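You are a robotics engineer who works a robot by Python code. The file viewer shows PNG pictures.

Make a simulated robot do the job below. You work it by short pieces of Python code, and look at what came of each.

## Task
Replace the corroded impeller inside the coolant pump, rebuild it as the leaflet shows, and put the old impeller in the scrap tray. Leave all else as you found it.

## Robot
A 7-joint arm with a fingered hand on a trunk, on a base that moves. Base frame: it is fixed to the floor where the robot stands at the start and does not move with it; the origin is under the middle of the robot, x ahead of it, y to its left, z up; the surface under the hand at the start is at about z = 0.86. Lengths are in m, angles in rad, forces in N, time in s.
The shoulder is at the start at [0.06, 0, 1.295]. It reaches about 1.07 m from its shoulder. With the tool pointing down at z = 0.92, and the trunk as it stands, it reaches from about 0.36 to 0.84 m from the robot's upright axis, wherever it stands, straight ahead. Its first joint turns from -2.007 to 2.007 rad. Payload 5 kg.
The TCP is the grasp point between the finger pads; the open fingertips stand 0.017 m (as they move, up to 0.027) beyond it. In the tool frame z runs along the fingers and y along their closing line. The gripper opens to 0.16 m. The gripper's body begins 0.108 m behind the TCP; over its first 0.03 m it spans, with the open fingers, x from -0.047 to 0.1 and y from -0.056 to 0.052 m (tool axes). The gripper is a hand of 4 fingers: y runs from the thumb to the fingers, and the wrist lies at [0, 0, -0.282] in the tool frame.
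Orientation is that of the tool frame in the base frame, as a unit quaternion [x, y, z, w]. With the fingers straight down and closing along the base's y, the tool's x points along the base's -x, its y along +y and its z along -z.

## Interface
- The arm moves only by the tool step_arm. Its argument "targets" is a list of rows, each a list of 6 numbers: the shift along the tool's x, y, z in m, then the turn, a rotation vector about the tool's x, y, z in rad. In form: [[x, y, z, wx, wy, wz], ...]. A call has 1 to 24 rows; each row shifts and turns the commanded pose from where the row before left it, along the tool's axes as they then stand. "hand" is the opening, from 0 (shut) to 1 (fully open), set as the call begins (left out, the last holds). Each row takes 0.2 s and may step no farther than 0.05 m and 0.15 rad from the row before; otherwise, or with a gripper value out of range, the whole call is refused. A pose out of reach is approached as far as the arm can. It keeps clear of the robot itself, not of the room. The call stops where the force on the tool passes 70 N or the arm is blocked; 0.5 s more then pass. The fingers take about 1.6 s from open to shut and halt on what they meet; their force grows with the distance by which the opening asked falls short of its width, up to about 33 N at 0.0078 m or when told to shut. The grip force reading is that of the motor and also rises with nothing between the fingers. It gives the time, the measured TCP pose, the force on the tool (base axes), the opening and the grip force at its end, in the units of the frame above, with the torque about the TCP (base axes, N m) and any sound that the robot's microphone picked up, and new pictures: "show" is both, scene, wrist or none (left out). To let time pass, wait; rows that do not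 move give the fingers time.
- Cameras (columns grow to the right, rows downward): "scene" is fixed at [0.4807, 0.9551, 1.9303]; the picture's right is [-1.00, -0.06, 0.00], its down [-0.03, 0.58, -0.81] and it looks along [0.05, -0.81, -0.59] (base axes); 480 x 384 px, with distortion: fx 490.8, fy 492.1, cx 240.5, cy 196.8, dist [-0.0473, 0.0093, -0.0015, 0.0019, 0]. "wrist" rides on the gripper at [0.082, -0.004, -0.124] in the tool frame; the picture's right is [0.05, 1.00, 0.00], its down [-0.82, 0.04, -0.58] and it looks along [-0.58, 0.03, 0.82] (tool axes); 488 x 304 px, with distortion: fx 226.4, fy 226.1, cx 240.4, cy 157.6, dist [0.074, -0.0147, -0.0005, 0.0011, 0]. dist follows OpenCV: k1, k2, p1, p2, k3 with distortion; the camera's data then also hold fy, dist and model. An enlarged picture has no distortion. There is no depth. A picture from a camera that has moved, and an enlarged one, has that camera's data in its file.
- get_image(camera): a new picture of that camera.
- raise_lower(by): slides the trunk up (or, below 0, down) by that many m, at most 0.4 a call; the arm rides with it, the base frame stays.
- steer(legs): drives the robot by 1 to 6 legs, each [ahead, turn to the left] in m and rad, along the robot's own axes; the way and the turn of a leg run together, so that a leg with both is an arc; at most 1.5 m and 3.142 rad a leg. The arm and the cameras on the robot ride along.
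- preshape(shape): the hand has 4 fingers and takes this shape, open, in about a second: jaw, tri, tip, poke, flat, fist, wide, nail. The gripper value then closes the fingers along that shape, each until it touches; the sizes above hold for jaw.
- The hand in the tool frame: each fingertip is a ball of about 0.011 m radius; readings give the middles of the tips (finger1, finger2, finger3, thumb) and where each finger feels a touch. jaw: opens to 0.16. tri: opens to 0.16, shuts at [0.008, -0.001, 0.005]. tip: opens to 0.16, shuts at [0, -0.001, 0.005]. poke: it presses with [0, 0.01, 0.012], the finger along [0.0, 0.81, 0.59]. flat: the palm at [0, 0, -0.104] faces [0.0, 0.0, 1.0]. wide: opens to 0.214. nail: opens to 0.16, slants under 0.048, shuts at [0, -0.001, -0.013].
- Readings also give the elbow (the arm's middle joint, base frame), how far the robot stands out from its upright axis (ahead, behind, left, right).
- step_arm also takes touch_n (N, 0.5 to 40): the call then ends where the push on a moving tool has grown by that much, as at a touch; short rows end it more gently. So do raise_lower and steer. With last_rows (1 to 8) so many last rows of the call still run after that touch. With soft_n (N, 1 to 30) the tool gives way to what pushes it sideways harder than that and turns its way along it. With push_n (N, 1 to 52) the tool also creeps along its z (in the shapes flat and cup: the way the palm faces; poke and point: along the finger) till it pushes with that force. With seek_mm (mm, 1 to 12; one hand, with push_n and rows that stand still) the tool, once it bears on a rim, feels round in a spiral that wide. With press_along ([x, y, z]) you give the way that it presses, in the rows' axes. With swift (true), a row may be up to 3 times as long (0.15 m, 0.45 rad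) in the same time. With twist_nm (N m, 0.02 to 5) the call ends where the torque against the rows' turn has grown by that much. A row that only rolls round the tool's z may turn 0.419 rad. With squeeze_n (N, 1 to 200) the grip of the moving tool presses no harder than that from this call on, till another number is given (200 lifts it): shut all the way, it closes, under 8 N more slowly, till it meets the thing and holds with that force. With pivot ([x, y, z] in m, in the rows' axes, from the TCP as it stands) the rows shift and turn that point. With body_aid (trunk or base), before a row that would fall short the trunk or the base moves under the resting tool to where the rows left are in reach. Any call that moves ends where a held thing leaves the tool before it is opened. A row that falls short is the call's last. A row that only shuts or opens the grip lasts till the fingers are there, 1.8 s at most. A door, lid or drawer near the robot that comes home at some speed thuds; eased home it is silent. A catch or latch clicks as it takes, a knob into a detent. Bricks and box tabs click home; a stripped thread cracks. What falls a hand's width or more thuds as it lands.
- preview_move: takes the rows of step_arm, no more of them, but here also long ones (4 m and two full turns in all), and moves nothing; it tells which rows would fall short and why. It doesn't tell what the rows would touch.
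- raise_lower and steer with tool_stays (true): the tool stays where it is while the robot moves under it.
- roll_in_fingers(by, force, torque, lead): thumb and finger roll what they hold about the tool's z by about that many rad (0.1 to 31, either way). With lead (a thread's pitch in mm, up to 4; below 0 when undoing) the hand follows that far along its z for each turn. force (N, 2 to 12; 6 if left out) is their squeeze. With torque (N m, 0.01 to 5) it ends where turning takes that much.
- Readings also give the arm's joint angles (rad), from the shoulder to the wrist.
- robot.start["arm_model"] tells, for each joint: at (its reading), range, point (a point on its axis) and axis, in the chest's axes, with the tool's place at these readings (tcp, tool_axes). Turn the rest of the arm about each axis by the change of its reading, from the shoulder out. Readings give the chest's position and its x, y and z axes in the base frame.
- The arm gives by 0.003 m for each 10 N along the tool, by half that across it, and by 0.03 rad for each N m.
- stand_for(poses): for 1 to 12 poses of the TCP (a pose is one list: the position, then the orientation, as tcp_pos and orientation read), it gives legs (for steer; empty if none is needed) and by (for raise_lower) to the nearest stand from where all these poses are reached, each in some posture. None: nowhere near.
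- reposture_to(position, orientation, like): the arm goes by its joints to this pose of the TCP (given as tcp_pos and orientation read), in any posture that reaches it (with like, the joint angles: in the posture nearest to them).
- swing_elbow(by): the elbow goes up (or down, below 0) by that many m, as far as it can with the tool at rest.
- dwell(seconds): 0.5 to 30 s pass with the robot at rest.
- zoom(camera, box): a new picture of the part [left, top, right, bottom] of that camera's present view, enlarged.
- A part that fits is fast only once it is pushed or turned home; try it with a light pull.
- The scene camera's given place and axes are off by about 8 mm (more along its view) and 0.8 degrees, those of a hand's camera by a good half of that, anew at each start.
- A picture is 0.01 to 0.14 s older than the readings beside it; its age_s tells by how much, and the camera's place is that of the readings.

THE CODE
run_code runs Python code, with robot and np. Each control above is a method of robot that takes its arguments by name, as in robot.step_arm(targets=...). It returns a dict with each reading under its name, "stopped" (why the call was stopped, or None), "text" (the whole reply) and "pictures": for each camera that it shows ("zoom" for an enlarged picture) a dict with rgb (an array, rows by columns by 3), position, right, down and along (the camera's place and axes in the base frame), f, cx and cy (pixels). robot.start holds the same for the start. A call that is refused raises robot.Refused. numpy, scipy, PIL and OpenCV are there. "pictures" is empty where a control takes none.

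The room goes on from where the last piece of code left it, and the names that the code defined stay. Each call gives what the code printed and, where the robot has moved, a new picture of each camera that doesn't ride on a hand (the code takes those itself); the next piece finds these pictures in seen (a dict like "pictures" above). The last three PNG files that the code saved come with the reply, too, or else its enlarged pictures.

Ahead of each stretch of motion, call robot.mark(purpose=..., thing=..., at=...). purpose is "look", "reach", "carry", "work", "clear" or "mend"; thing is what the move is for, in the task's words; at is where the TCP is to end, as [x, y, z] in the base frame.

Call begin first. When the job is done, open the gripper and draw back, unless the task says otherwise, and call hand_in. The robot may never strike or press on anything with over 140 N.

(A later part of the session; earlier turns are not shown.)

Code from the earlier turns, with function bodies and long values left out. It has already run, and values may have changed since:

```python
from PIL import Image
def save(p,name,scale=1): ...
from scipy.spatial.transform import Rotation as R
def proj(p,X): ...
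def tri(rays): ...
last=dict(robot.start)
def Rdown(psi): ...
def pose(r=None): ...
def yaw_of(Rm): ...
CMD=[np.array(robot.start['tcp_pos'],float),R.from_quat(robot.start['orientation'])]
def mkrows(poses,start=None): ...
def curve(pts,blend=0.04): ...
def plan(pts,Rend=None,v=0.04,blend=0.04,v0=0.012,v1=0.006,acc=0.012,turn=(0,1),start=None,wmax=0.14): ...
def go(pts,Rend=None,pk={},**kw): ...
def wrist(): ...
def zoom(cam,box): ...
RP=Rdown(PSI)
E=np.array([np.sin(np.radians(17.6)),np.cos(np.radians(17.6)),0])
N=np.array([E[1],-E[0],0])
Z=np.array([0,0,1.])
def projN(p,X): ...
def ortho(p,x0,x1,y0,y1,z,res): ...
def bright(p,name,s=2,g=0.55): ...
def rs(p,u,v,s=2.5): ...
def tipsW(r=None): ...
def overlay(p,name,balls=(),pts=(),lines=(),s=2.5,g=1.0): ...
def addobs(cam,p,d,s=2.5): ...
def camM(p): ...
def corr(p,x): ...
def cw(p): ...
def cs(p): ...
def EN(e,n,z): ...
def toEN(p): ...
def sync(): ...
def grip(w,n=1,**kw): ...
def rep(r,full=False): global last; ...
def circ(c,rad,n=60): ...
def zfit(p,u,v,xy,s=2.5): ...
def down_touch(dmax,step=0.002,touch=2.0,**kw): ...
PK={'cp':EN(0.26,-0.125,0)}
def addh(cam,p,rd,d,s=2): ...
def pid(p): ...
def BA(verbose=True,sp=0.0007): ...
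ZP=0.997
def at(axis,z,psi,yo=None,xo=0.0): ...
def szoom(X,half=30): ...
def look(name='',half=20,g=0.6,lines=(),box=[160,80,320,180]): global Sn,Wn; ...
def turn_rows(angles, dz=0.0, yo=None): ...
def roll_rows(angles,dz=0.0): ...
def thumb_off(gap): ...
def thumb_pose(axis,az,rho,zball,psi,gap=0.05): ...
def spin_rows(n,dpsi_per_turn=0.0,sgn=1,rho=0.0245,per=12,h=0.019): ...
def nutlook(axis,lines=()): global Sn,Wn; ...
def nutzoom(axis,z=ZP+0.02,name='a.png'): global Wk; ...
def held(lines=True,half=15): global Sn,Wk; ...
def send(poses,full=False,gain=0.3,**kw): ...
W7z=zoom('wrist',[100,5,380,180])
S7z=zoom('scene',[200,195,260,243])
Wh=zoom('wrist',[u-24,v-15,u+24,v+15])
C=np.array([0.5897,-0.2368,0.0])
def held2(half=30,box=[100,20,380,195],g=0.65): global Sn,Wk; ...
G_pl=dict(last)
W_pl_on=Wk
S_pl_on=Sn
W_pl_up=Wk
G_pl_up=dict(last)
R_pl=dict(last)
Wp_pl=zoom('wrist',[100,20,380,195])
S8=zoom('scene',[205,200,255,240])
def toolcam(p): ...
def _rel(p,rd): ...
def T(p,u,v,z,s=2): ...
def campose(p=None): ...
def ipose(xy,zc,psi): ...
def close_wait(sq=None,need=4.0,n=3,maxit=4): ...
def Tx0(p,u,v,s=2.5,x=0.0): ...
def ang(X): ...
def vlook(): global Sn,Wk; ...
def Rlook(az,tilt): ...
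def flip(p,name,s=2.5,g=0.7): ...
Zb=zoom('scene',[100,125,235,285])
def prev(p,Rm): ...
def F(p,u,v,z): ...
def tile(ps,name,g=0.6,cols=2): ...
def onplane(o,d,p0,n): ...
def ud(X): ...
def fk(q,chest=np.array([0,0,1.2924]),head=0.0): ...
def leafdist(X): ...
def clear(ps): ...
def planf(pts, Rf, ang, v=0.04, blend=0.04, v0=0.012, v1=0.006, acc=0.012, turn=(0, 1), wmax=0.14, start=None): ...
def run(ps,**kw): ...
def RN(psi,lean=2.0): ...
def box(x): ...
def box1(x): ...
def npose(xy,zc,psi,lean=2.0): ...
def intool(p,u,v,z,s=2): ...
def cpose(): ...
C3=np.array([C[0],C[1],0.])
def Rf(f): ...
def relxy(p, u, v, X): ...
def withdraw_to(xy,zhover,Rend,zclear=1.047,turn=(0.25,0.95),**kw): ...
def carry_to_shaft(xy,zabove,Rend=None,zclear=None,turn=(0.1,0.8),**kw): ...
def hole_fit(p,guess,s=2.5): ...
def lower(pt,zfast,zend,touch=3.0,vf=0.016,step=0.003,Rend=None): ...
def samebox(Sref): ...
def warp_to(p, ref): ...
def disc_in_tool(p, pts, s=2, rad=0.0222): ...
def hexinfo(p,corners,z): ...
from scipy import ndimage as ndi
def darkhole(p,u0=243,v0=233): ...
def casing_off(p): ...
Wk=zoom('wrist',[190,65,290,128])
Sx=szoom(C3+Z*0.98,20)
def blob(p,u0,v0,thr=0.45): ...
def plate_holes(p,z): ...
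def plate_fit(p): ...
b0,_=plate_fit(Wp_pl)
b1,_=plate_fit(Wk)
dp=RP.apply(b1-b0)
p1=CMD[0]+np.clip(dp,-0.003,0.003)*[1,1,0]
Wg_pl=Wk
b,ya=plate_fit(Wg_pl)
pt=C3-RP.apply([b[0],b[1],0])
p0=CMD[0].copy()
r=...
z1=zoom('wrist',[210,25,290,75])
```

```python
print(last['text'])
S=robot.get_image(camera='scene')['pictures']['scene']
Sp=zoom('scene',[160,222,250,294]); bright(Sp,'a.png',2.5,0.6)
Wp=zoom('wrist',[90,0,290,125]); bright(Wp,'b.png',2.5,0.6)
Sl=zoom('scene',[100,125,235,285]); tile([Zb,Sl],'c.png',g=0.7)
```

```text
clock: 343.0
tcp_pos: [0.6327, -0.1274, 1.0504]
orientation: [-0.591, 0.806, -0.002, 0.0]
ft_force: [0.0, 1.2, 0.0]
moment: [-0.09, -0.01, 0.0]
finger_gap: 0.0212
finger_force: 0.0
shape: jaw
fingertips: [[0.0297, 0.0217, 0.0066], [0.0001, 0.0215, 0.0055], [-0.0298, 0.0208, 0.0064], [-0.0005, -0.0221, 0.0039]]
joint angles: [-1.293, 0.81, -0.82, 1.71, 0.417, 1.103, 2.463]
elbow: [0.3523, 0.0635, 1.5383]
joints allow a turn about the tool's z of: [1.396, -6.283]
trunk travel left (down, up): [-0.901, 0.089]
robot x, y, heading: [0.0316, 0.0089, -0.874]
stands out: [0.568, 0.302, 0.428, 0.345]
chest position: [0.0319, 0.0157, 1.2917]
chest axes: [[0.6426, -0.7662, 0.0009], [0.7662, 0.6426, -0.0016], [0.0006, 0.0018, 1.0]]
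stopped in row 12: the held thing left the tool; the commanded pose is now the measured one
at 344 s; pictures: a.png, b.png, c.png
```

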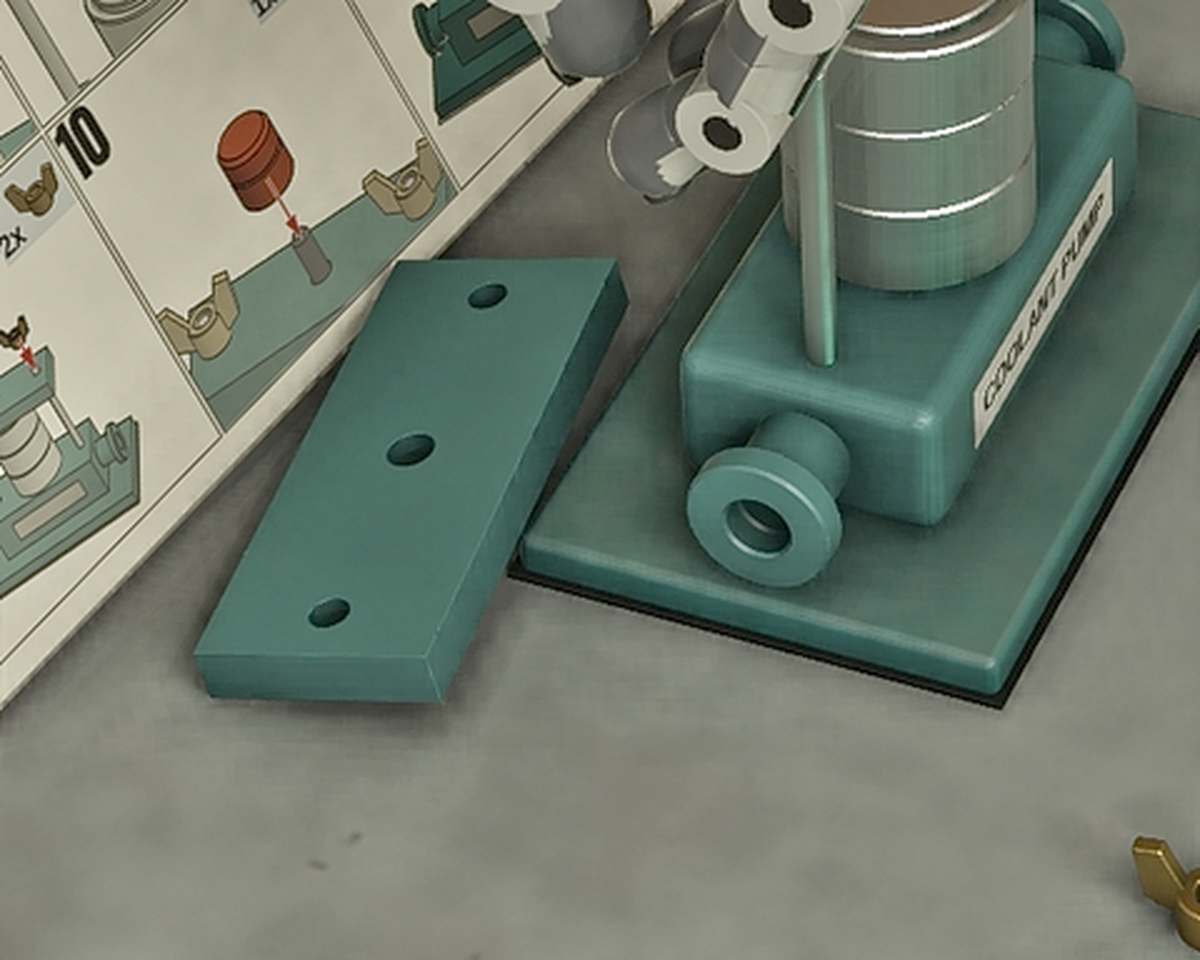

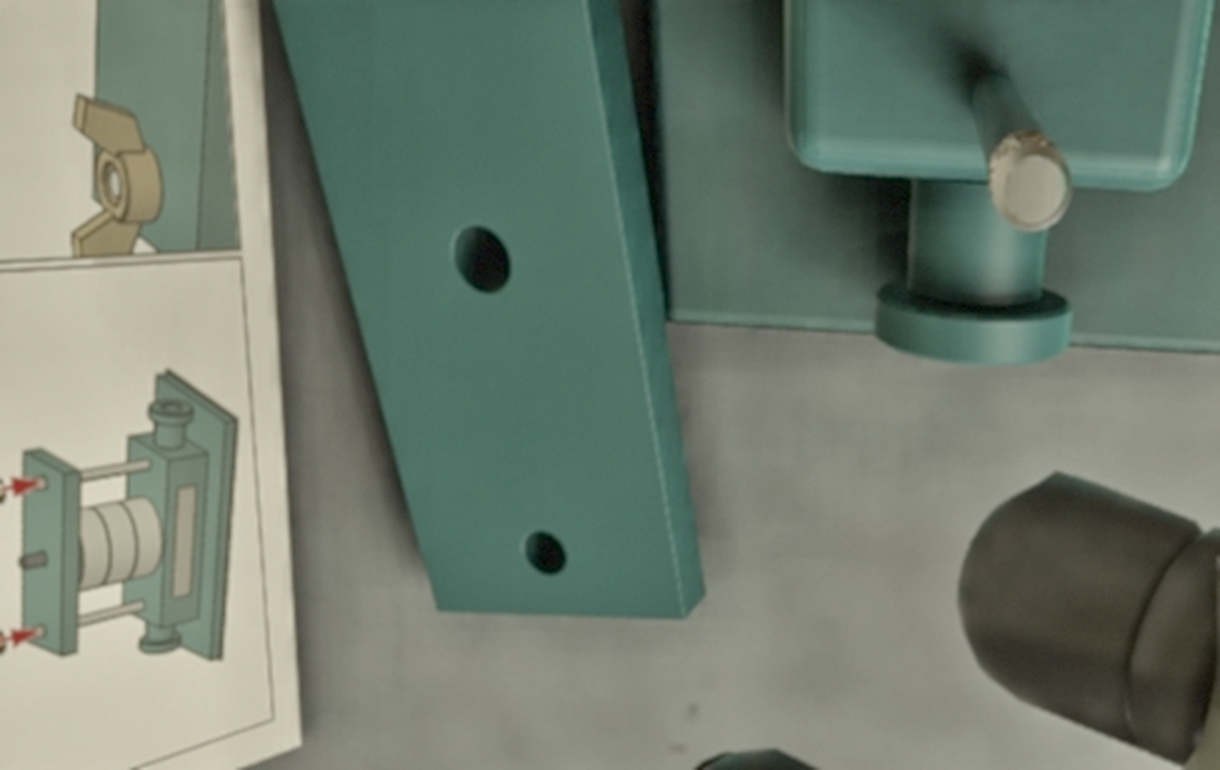

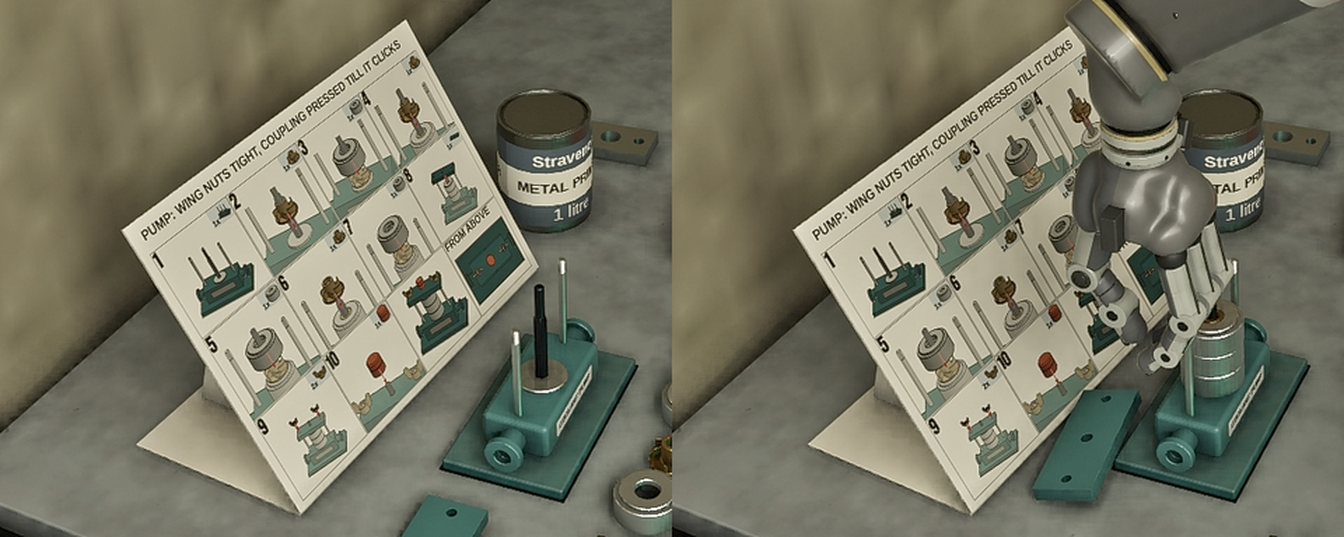

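```python
sp,wp=cs(Sp),cw(Wp)
prs=dict(hc=((410,449),(483,259)),hn=((329,612),(545,552)),nl=((195,655),(438,609)),nr=((428,657),(684,617)),nrb=((443,703),(705,594)))
for k,(a,b) in prs.items():
    X,res=tri([rs(sp,*a),rs(wp,*b)]); print(k,toEN(X),np.round(res,4))
from scipy.optimize import least_squares
Lh,Wh_,Th=0.0705,0.029,0.0133
mod=dict(hc=[0,0,0],hn=[0.0565,0,0],hf=[-0.0565,0,0],nl=[Lh,-Wh_,0],nr=[Lh,Wh_,0],fl=[-Lh,-Wh_,0],fr=[-Lh,Wh_,0],nrb=[Lh,Wh_,-Th],nlb=[Lh,-Wh_,-Th],frb=[-Lh,Wh_,-Th])
so=dict(hc=(410,449),hn=(329,612),hf=(488,296),nl=(195,655),nr=(428,657),fl=(396,261),fr=(614,259),nrb=(443,703),nlb=(210,697),frb=(628,298))
wo=dict(hc=(483,259),hn=(545,552),nl=(438,609),nr=(684,617),nrb=(705,594))
def res_(x):
    Rm=R.from_rotvec(x[3:6]); o=[]
    for cam,obs,wt in ((sp,so,1),(wp,wo,0.7)):
        for k,uv in obs.items(): o+=list(wt*((proj(cam,x[:3]+Rm.apply(mod[k]))+.5)*2.5-.5-uv))
    return o
sol=least_squares(res_,list(EN(0.09,0.09,0.88))+[0,0,1.4]); PLp,PLR=sol.x[:3],R.from_rotvec(sol.x[3:6])
print(np.abs(sol.fun).max(),toEN(PLp),PLR.as_euler('ZYX',degrees=True))
for k in mod: print(k,toEN(PLp+PLR.apply(mod[k])))
print('flb',toEN(PLp+PLR.apply([-Lh,-Wh_,-Th])))
import cv2
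def rect(cam,p,Rm,px=0.0002):
    xs=np.arange(-0.072,0.072,px); ys=np.arange(-0.031,0.031,px); X,Y=np.meshgrid(xs,-ys)
    Q=p+Rm.apply(np.c_[X.ravel(),Y.ravel(),0*X.ravel()]); d=Q-cam['position']; z=d@cam['along']
    u=cam['cx']+cam['f']*(d@cam['right'])/z; v=cam['cy']+cam.get('fy',cam['f'])*(d@cam['down'])/z
    return cv2.remap(cam['rgb'],u.reshape(X.shape).astype(np.float32),v.reshape(X.shape).astype(np.float32),cv2.INTER_LINEAR)
def enh(a):
    g=a.astype(float).mean(2); m=(g>0.55*np.median(g[g>5]))&(g<1.6*np.median(g[g>5])); m=ndi.binary_erosion(m,iterations=6).astype(float)
    G=lambda s_: ndi.gaussian_filter(g*m,s_)/(ndi.gaussian_filter(m,s_)+1e-6)
    h=(G(4)/(G(45)+1e-6)-1)*m; return np.clip(128+h*2500,0,255).astype(np.uint8)
q,Rq=campose(Wg_pl); b,_=plate_fit(Wg_pl); RPL=R.from_euler('z',np.radians(72.4))
A1=rect(cw(Wg_pl),q+Rq.apply(b),RPL); A2=rect(wp,PLp,PLR); A3=rect(sp,PLp,PLR)
save({'rgb':np.dstack([np.vstack([enh(A1),enh(A2),enh(A3)])]*3)},'a.png',1.2)
```

```text
hc [0.0887 0.0928 0.8772] [0. 0.]
hn [0.1447 0.0867 0.8774] [0.0002 0.0002]
nl [0.1615 0.1133 0.8703] [0.0004 0.0004]
nr [0.1553 0.0567 0.8831] [0.0005 0.0005]
nrb [0.1553 0.0539 0.8697] [0.0005 0.0005]
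2.405780114932327 [0.0885 0.0928 0.8767] [78.8661 -0.1237 12.3655]
hc [0.0885 0.0928 0.8767]
hn [0.1446 0.0865 0.8768]
hf [0.0324 0.0992 0.8766]
nl [0.1618 0.113  0.8706]
nr [0.1553 0.0567 0.8831]
fl [0.0217 0.1289 0.8703]
fr [0.0152 0.0726 0.8828]
nrb [0.1551 0.0539 0.8701]
nlb [0.1615 0.1102 0.8577]
frb [0.015  0.0698 0.8698]
flb [0.0214 0.1261 0.8574]
at 344 s; pictures: a.png
```

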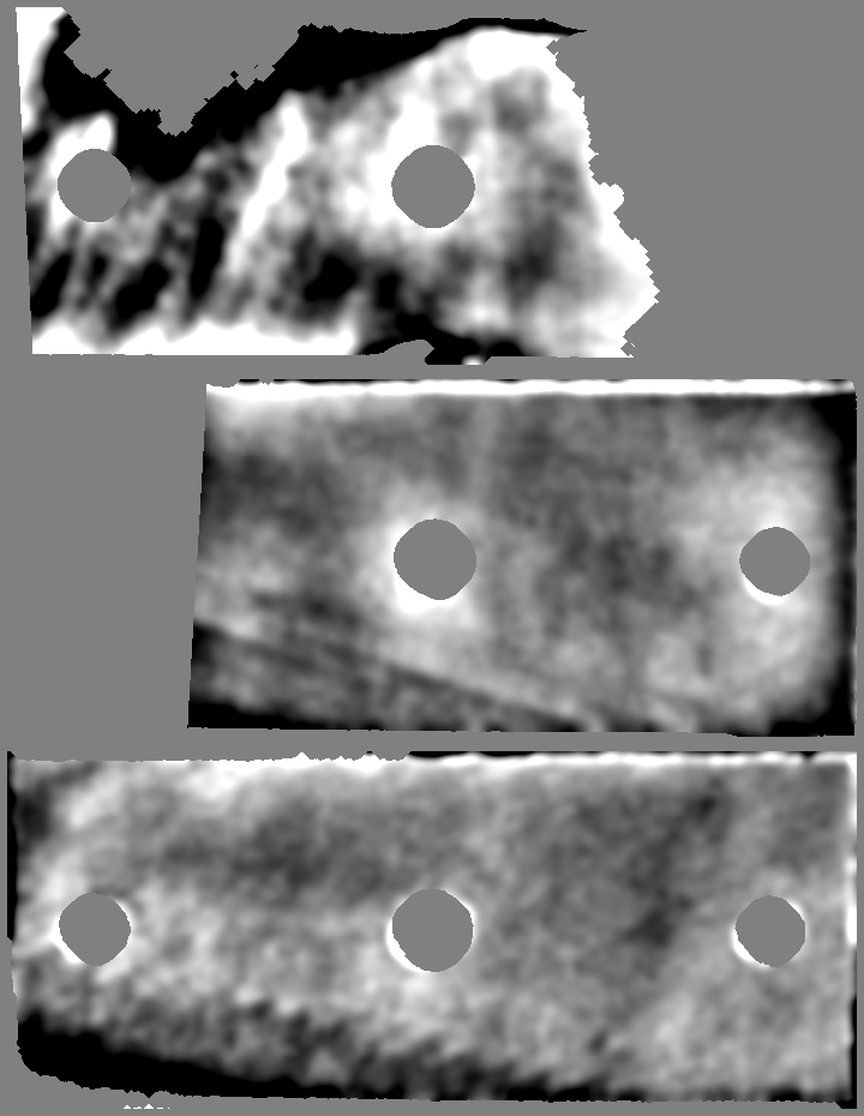

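```python
def avgzoom(cam,box,n=12):
    ps_=[zoom(cam,box) for _ in range(n)]; o=dict(ps_[0]); o['rgb']=np.mean([p['rgb'] for p in ps_],0).astype(np.float32); return o
def enh2(a,s1=2.5,s2=14,k=5000):
    a=a.astype(float); g=a.mean(2); H,W_=g.shape
    xs=(np.arange(W_)*0.0002-0.072)[None,:]; ys=-(np.arange(H)*0.0002-0.031)[:,None]
    m=(abs(xs)<0.0685)&(abs(ys)<0.027)
    for x0 in (-0.0565,0,0.0565): m&=np.hypot(xs-x0,ys)>0.0085
    teal=ndi.gaussian_filter(a[...,1]-a[...,0],2)>0.25*ndi.gaussian_filter(a[...,1],2)
    m&=ndi.binary_erosion(teal&(g>4),iterations=5); m=m.astype(float); lg=np.log(g+1)
    G=lambda s_: ndi.gaussian_filter(lg*m,s_)/(ndi.gaussian_filter(m,s_)+1e-6)
    h=(G(s1)-G(s2))*m; return h,m
def show(hs,name,k=6000,cols=2):
    tile([{'rgb':np.dstack([np.clip(128+h*k,0,255).astype(np.uint8)]*3)} for h in hs],name,g=1.0,cols=cols)
    im=Image.open(name); im.resize((int(im.width/1.4),int(im.height/1.4))).save(name)
def inhand(p,b):
    q,Rq=campose(p); return rect(cw(p),q+Rq.apply(b),Rq*R.from_quat([0,1,0,0]))
olds={'Wp_pl':inhand(Wp_pl,plate_fit(Wp_pl)[0]),'Wg_pl':inhand(Wg_pl,b),'W_pl_up':inhand(W_pl_up,np.array([-0.0009,-0.0005,0.006])),
      'W_pl_on':inhand(W_pl_on,np.array([-0.0009,-0.0005,0.006])),'S_pl_on':rect(cs(S_pl_on),C3+Z*ZP,RPL),'S7z':rect(cs(S7z),C3+Z*ZP,RPL),'W7z':rect(cw(W7z),C3+Z*ZP,RPL),'Wh':rect(cw(Wh),C3+Z*ZP,RPL)}
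SpA=avgzoom('scene',[168,238,214,279]); WpA=avgzoom('wrist',[120,0,220,105])
news={'S':rect(cs(SpA),PLp,PLR),'W':rect(cw(WpA),PLp,PLR)}
show([enh2(a)[0] for a in list(olds.values())+list(news.values())],'a.png')
```

```text
at 344 s; pictures: a.png
```

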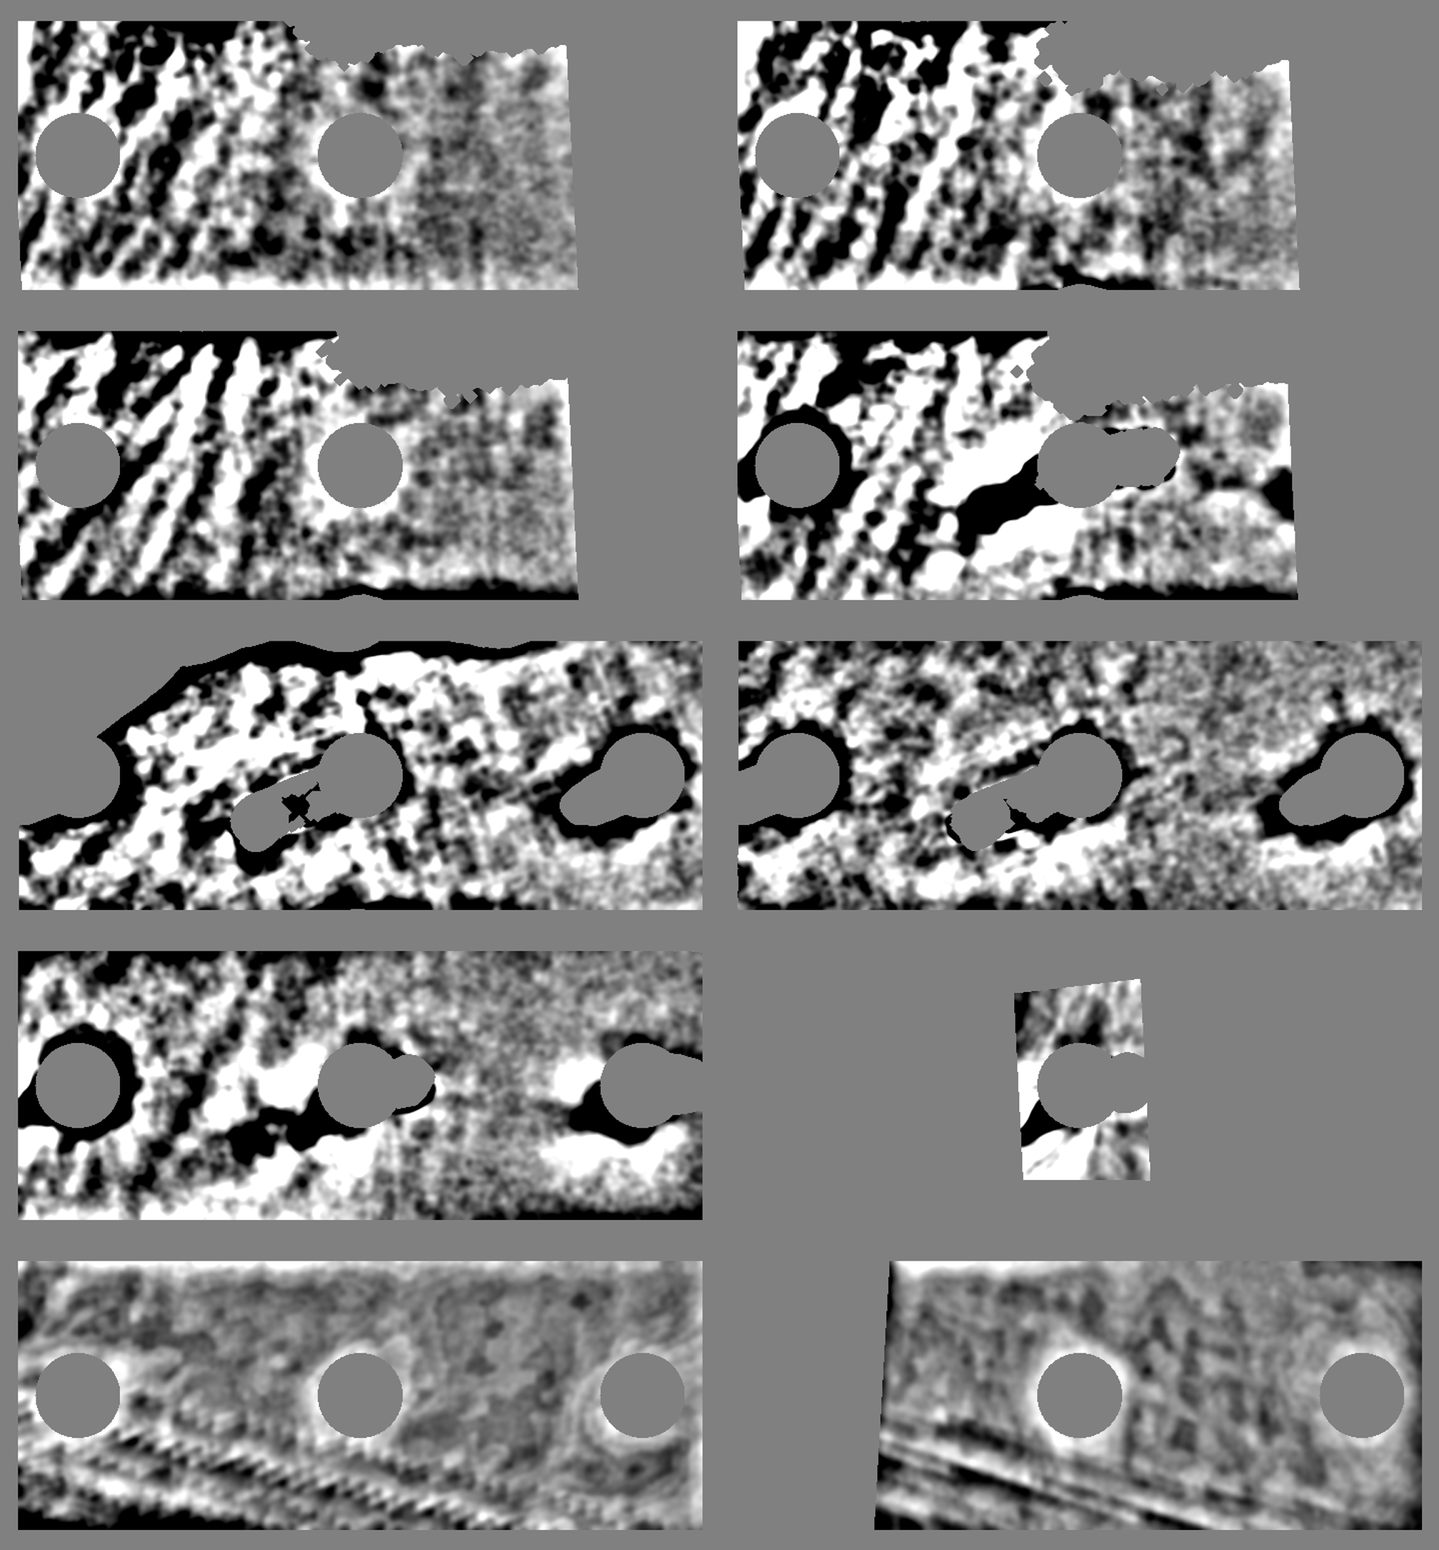

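```python
px_,py_,pz_=PLR.as_matrix().T
RGp=R.from_matrix(np.c_[py_,px_,-pz_])
HJ=[([x,0.091,0.006],0.011) for x in (0.03,0,-0.03)]+[([x,0.088,-0.02],0.013) for x in (0.03,-0.03)]+[([x,0.075,-0.055],0.014) for x in (0.03,-0.03)]+[([0,-0.093,0.004],0.013),([0,-0.093,-0.022],0.017),([0,-0.09,-0.055],0.02),([0.082,-0.004,-0.124],0.02),([0.06,-0.004,-0.14],0.012),([0,0,-0.282],0.056),([-0.04,0,-0.15],0.015)]+[([sx*0.035,sy*0.04,-0.135],0.018) for sx in (1,-1) for sy in (1,-1)]
def pumpdist(X):
    e,n,z=(X-C3)@E,(X-C3)@N,X[2]
    def cyl(e0,r_,top): return np.hypot(max(np.hypot(e-e0,n)-r_,0),max(z-top,0))
    def bx(he,hn,top): return np.linalg.norm([max(abs(e)-he,0),max(abs(n)-hn,0),max(z-top,0)])
    return min(cyl(0,0.005,1.0157),cyl(0.0565,0.004,1.0077),cyl(-0.0565,0.004,1.0077),cyl(0,0.03,0.984),bx(0.074,0.035,0.9076),bx(0.105,0.018,0.907),bx(0.101,0.059,0.870))
def clear2(ps,H):
    return np.array([(min(leafdist(p+Rm.apply(h))-r_ for h,r_ in H),min(pumpdist(p+Rm.apply(h))-r_ for h,r_ in H)) for p,Rm in ps])
hov=PLp*[1,1,0]+Z*1.05
def Rf(f): return Rdown(np.radians(72.5+(348.9-72.5)*f))
ps1=planf([hov],Rf,np.radians(277),v=0.04,v0=0.02,v1=0.02,wmax=0.3)
grip_p=PLp+pz_*0.003
ps2=plan([grip_p+pz_*0.07,grip_p+pz_*0.016],RGp,v=0.025,v0=0.01,v1=0.005,turn=(0,0.6),start=ps1[-1])
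print(len(ps1),len(ps2)); print(clear2(ps1+ps2+[(grip_p,RGp)],HJ).round(3).T)
print(robot.preview_move(targets=mkrows(ps1[1::2]+ps2+[(grip_p,RGp)]))['text'])
```

```text
17 8
[[0.117 0.125 0.138 0.154 0.147 0.122 0.1   0.083 0.073 0.069 0.065 0.059 0.06  0.067 0.08  0.096 0.097 0.089 0.075 0.061 0.048 0.036 0.027 0.02
  0.017 0.012]
 [0.061 0.045 0.026 0.023 0.024 0.023 0.045 0.071 0.09  0.07  0.049 0.032 0.026 0.026 0.036 0.061 0.083 0.076 0.07  0.069 0.071 0.071 0.055 0.039
  0.032 0.024]]
every row is in reach
fingertips at the last pose, as now bent (base frame): [[0.678, -0.165, 0.88], [0.707, -0.17, 0.873], [0.736, -0.176, 0.867], [0.702, -0.197, 0.876]]
at 344 s; pictures: scene
```

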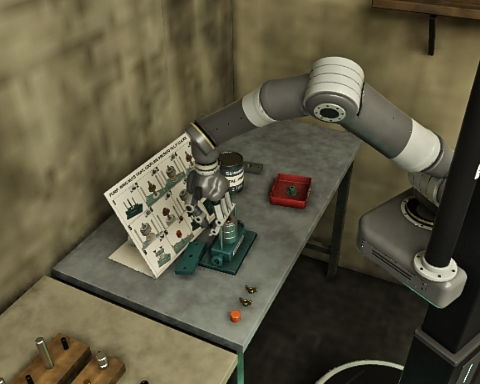

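```python
robot.mark(purpose='mend',thing='plate',at=[float(x) for x in grip_p])
r=send(ps1,hand=1.0,squeeze_n=200,swift=True)
if not r['stopped']:
    ps2=plan([grip_p+pz_*0.07,grip_p+pz_*0.019],RGp,v=0.025,v0=0.01,v1=0.005,turn=(0,0.6))
    r=send(ps2)
print(r['fingertips'],r['joint angles'],r['elbow'])
Wk=wrist(); bright(Wk,'a.png',2.5,0.6)
Sn=szoom(PLp+Z*0.015,38); bright(Sn,'b.png',2.5,0.6)
```

```text
t=347.7 enz [0.0863 0.0937 1.053 ] yaw -10.9 tilt [ 0.11 -0.02] F [-0.3 -0.5 -0.8] M [0.0, -0.04, 0.02] gap 0.1594 ff 0.1 tips [0.0006, 0.0902, 0.0063] [0.0004, -0.0929, 0.0043] j7 -1.73  {}
t=349.7 enz [0.0881 0.0985 0.8989] yaw -11.2 tilt [ -1.13 -12.45] F [0.6 0.6 0.5] M [0.02, -0.02, 0.0] gap 0.1594 ff 0.0 tips [0.0006, 0.0902, 0.0063] [0.0004, -0.0929, 0.0043] j7 -1.86  {}
[[0.0302, 0.0899, 0.0058], [0.0006, 0.0902, 0.0063], [-0.0304, 0.0908, 0.006], [0.0004, -0.0929, 0.0043]] [-0.513, 1.269, 0.283, 0.958, -0.693, 1.384, -1.862] [0.4314, -0.1539, 1.3702]
at 350 s; pictures: scene, a.png, b.png
```

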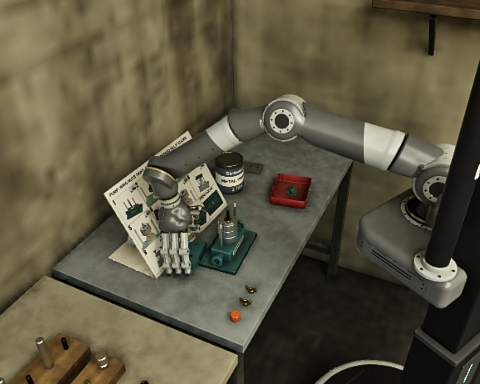

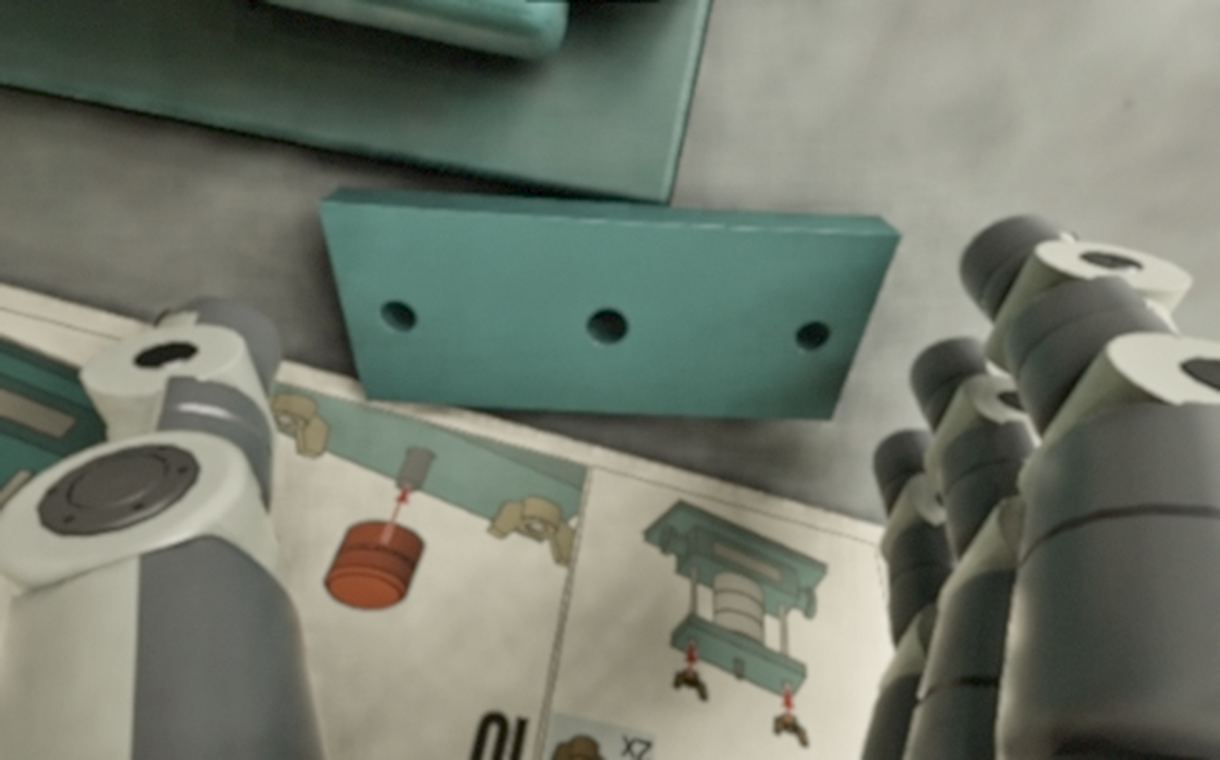

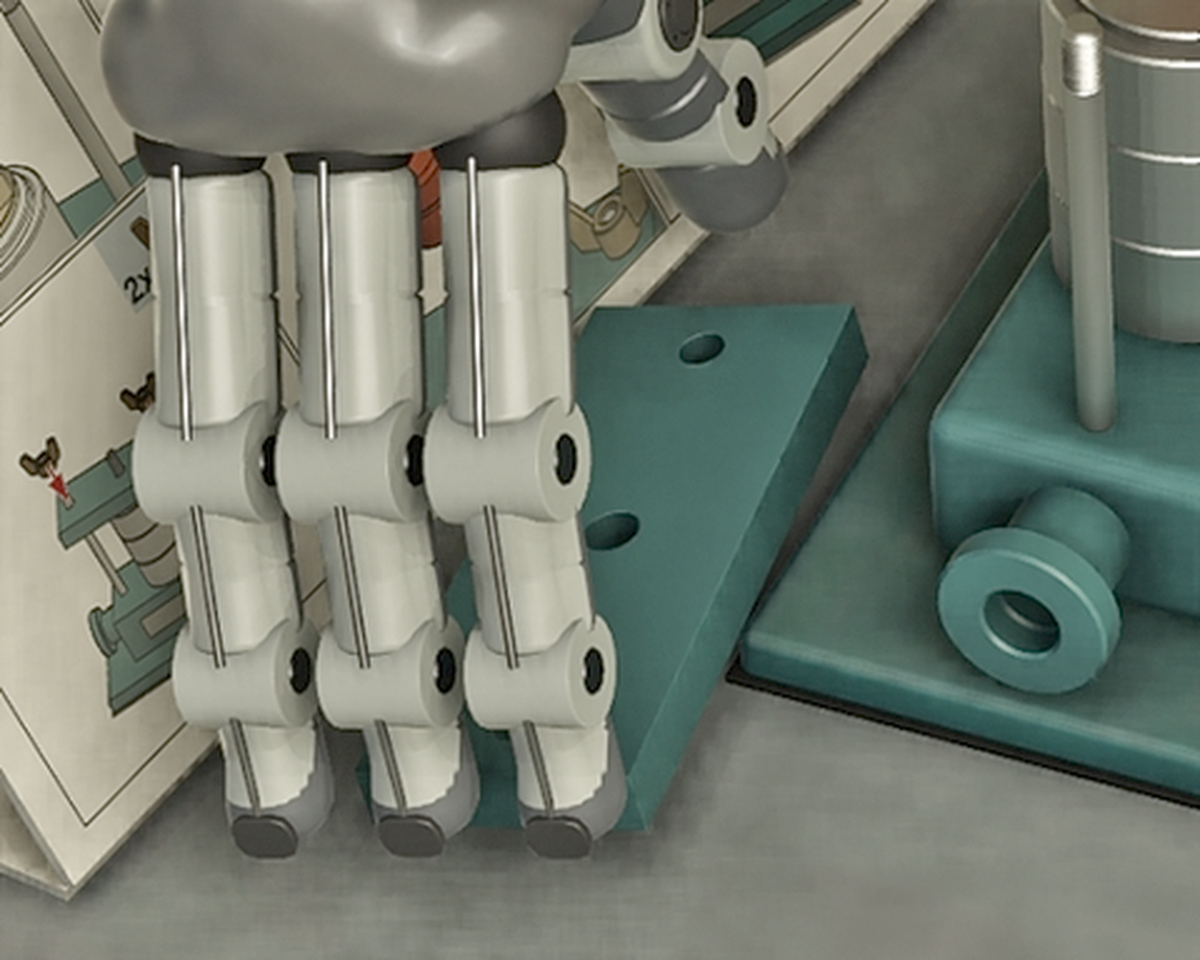

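```python
def plate_pnp(p,obs,s=2.5):
    cam=toolcam(p); R0=R.from_matrix(np.array([[0,1,0],[1,0,0],[0,0,-1.]]))
    def f(x):
        Rm=R.from_rotvec(x[3:])*R0
        return np.concatenate([(proj(cam,x[:3]+Rm.apply(mod[k]))+.5)*s-.5-uv for k,uv in obs.items()])
    so_=least_squares(f,[0,0,0.01,0,0,0]); return so_.x[:3],np.degrees(so_.x[3:]),np.abs(so_.fun).max()
print(plate_pnp(Wk,dict(hf=(399,316),hc=(607,326),hn=(813,335),fr=(320,204),nr=(901,236),fl=(367,398),nl=(832,419),frb=(337,187),nrb=(881,216))))
q,Rq=campose(Wk); print(Rq.inv().apply(PLp-q),toEN(q),toEN(CMD[0]))
```

```text
(array([0.0035, 0.0016, 0.0211]), array([-0.0033,  0.8604,  0.3449]), np.float64(2.0188792397382826))
[0.003 0.    0.022] [0.0892 0.1005 0.8975] [0.0887 0.0978 0.8984]
at 350 s; pictures: none, as the robot has not moved
```

```python
p0,R0=CMD[0].copy(),CMD[1]
st=[(0.002,0.001,0.004),(0.0033,0.0016,0.008),(0.0033,0.0016,0.012),(0.0033,0.0016,0.015),(0.0033,0.0016,0.017),(0.0033,0.0016,0.0185),(0.0033,0.0016,0.02)]
r=send([(p0+R0.apply(s_),R0) for s_ in st],touch_n=2.0)
print(r['fingertips'])
Wpre=wrist()
r=close_wait(28,need=22,n=3)
print(r['fingertips'],r['touch'])
Wk=wrist(); bright(Wk,'a.png',2.5,0.6); Wg_pl2=Wk
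Sn=szoom(PLp+Z*0.015,38); bright(Sn,'b.png',2.5,0.6)
```

```text
t=351.8 enz [0.0901 0.0904 0.8803] yaw -11.2 tilt [ -1.11 -12.35] F [ 0.1 -0.3  1.4] M [0.1, -0.04, -0.01] gap 0.1594 ff 0.1 tips [0.0006, 0.0902, 0.0063] [0.0004, -0.0929, 0.0043] j7 -1.84 STOP:stopped in row 7: the force on the tool changed by as much as was asked; the commanded pose now lies on the row's line, as far along as the tool got {'touch': [None, None, [-0.0313, 0.0915, 0.0162], None], 'stopped in row 7': "the force on the tool changed by as much as was asked; the commanded pose now lies on the row's line, as far along as the tool got"}
   >> stopped in row 7: the force on the tool changed by as much as was asked; the commanded pose now lies on the row's line, as far along as the tool got
[[0.0302, 0.0899, 0.0058], [0.0006, 0.0902, 0.0063], [-0.0304, 0.0908, 0.006], [0.0004, -0.0929, 0.0043]]
t=353.7 enz [0.0892 0.0923 0.8829] yaw -11.2 tilt [ -0.49 -12.12] F [ 1.  -0.2  2.5] M [0.36, -0.24, 0.04] gap 0.1368 ff 27.5 tips [0.0004, 0.0778, 0.0071] [0.0005, -0.0796, 0.0053] j7 -1.84  {'touch': [[0.0289, 0.0702, 0.006], [-0.0008, 0.0692, 0.007], [-0.0336, 0.077, 0.0113], [0.0006, -0.0711, 0.0042]]}
[[0.0299, 0.0777, 0.0066], [0.0004, 0.0778, 0.0071], [-0.0298, 0.0778, 0.005], [0.0005, -0.0796, 0.0053]] [[0.0289, 0.0702, 0.006], [-0.0008, 0.0692, 0.007], [-0.0336, 0.077, 0.0113], [0.0006, -0.0711, 0.0042]]
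at 354 s; pictures: scene, a.png, b.png
```

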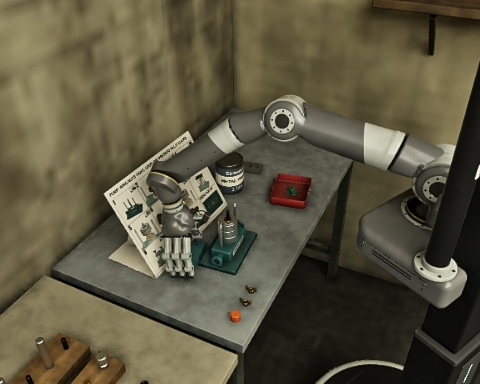

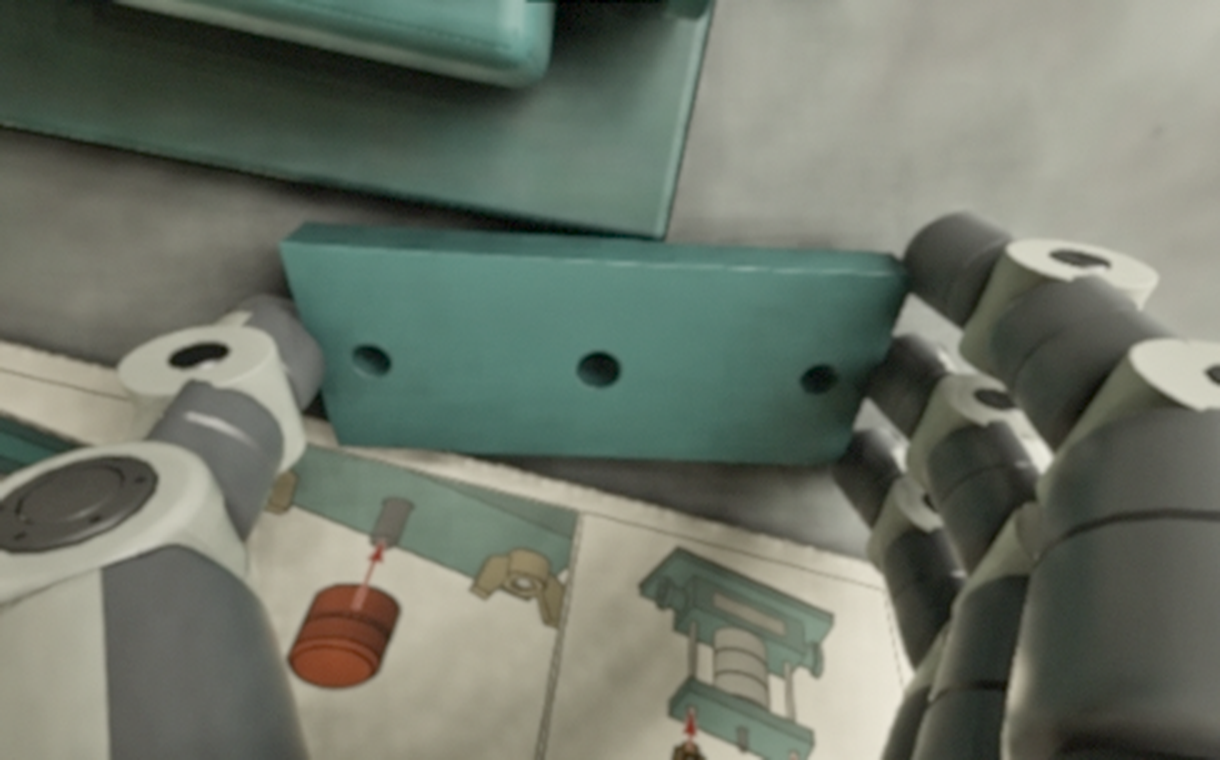

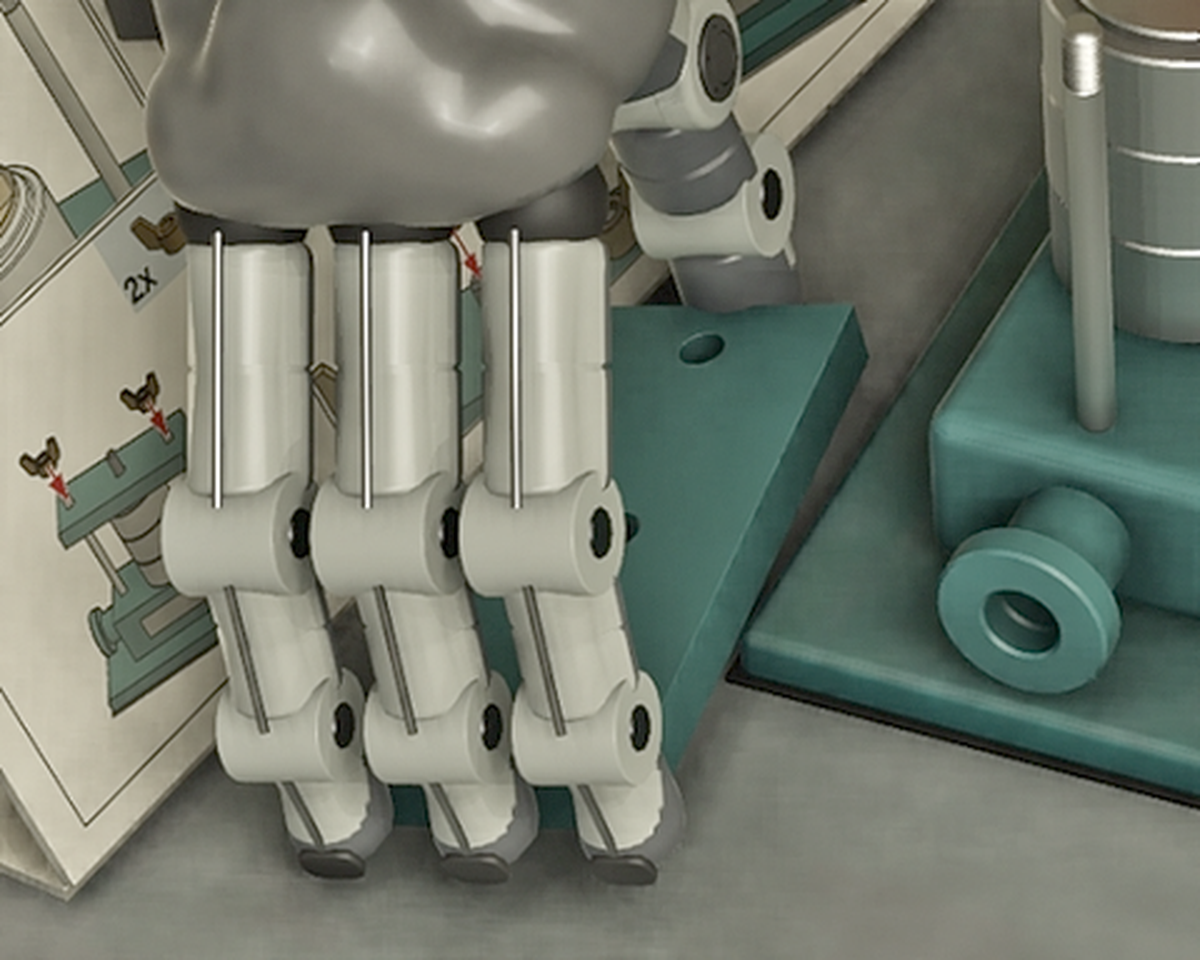

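```python
def holes3(p):
    out={}
    for k,(u,v) in dict(hf=(148,144),hc=(239,148),hn=(328,151)).items():
        g=ndi.gaussian_filter(p['rgb'].astype(float).mean(2),0.6); out[k]=None
    return out
print(plate_pnp(Wg_pl2,dict(hf=(372,360),hc=(599,370),hn=(820,379),fr=(279,244),fl=(339,442),frb=(305,224),nrb=(889,253))))
BOXP=[100,80,380,205]
Zg=zoom('wrist',BOXP)
robot.mark(purpose='carry',thing='plate',at=[float(C[0]),float(C[1]),1.001])
p0=CMD[0].copy(); Rl=Rdown(np.radians(348.9))
r=go([p0+Z*0.024-N*0.004],Rl,pk=dict(v=0.004,v0=0.002,v1=0.003,acc=0.002,turn=(0.2,1),wmax=0.04))
print(r['fingertips'],r.get('touch'))
Zu=zoom('wrist',BOXP); tile([Zg,Zu],'a.png',cols=1); im=Image.open('a.png'); im.resize((int(im.width*1.6),int(im.height*1.6)),Image.LANCZOS).save('a.png')
Sn=szoom(pose()[0],38); bright(Sn,'b.png',2.5,0.6)
```

```text
(array([-0.0002, -0.0007,  0.0046]), array([0.6324, 0.958 , 0.557 ]), np.float64(3.5071880429715065))
t=355.5 enz [0.089  0.0873 0.9041] yaw -11.1 tilt [ 0.09 -0.14] F [ 0.8  0.4 -7.7] M [-0.01, -0.02, 0.02] gap 0.1341 ff 28.0 tips [-0.0003, 0.0769, 0.007] [0.0003, -0.0813, 0.0046] j7 -1.59  {'touch': [[0.0283, 0.0692, 0.0066], [0.0008, 0.0679, 0.0067], [-0.0302, 0.0687, 0.0062], [-0.0002, -0.0717, 0.0035]]}
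[[0.0299, 0.0755, 0.0071], [-0.0003, 0.0769, 0.007], [-0.0304, 0.0759, 0.0076], [0.0003, -0.0813, 0.0046]] [[0.0283, 0.0692, 0.0066], [0.0008, 0.0679, 0.0067], [-0.0302, 0.0687, 0.0062], [-0.0002, -0.0717, 0.0035]]
at 355 s; pictures: scene, a.png, b.png
```

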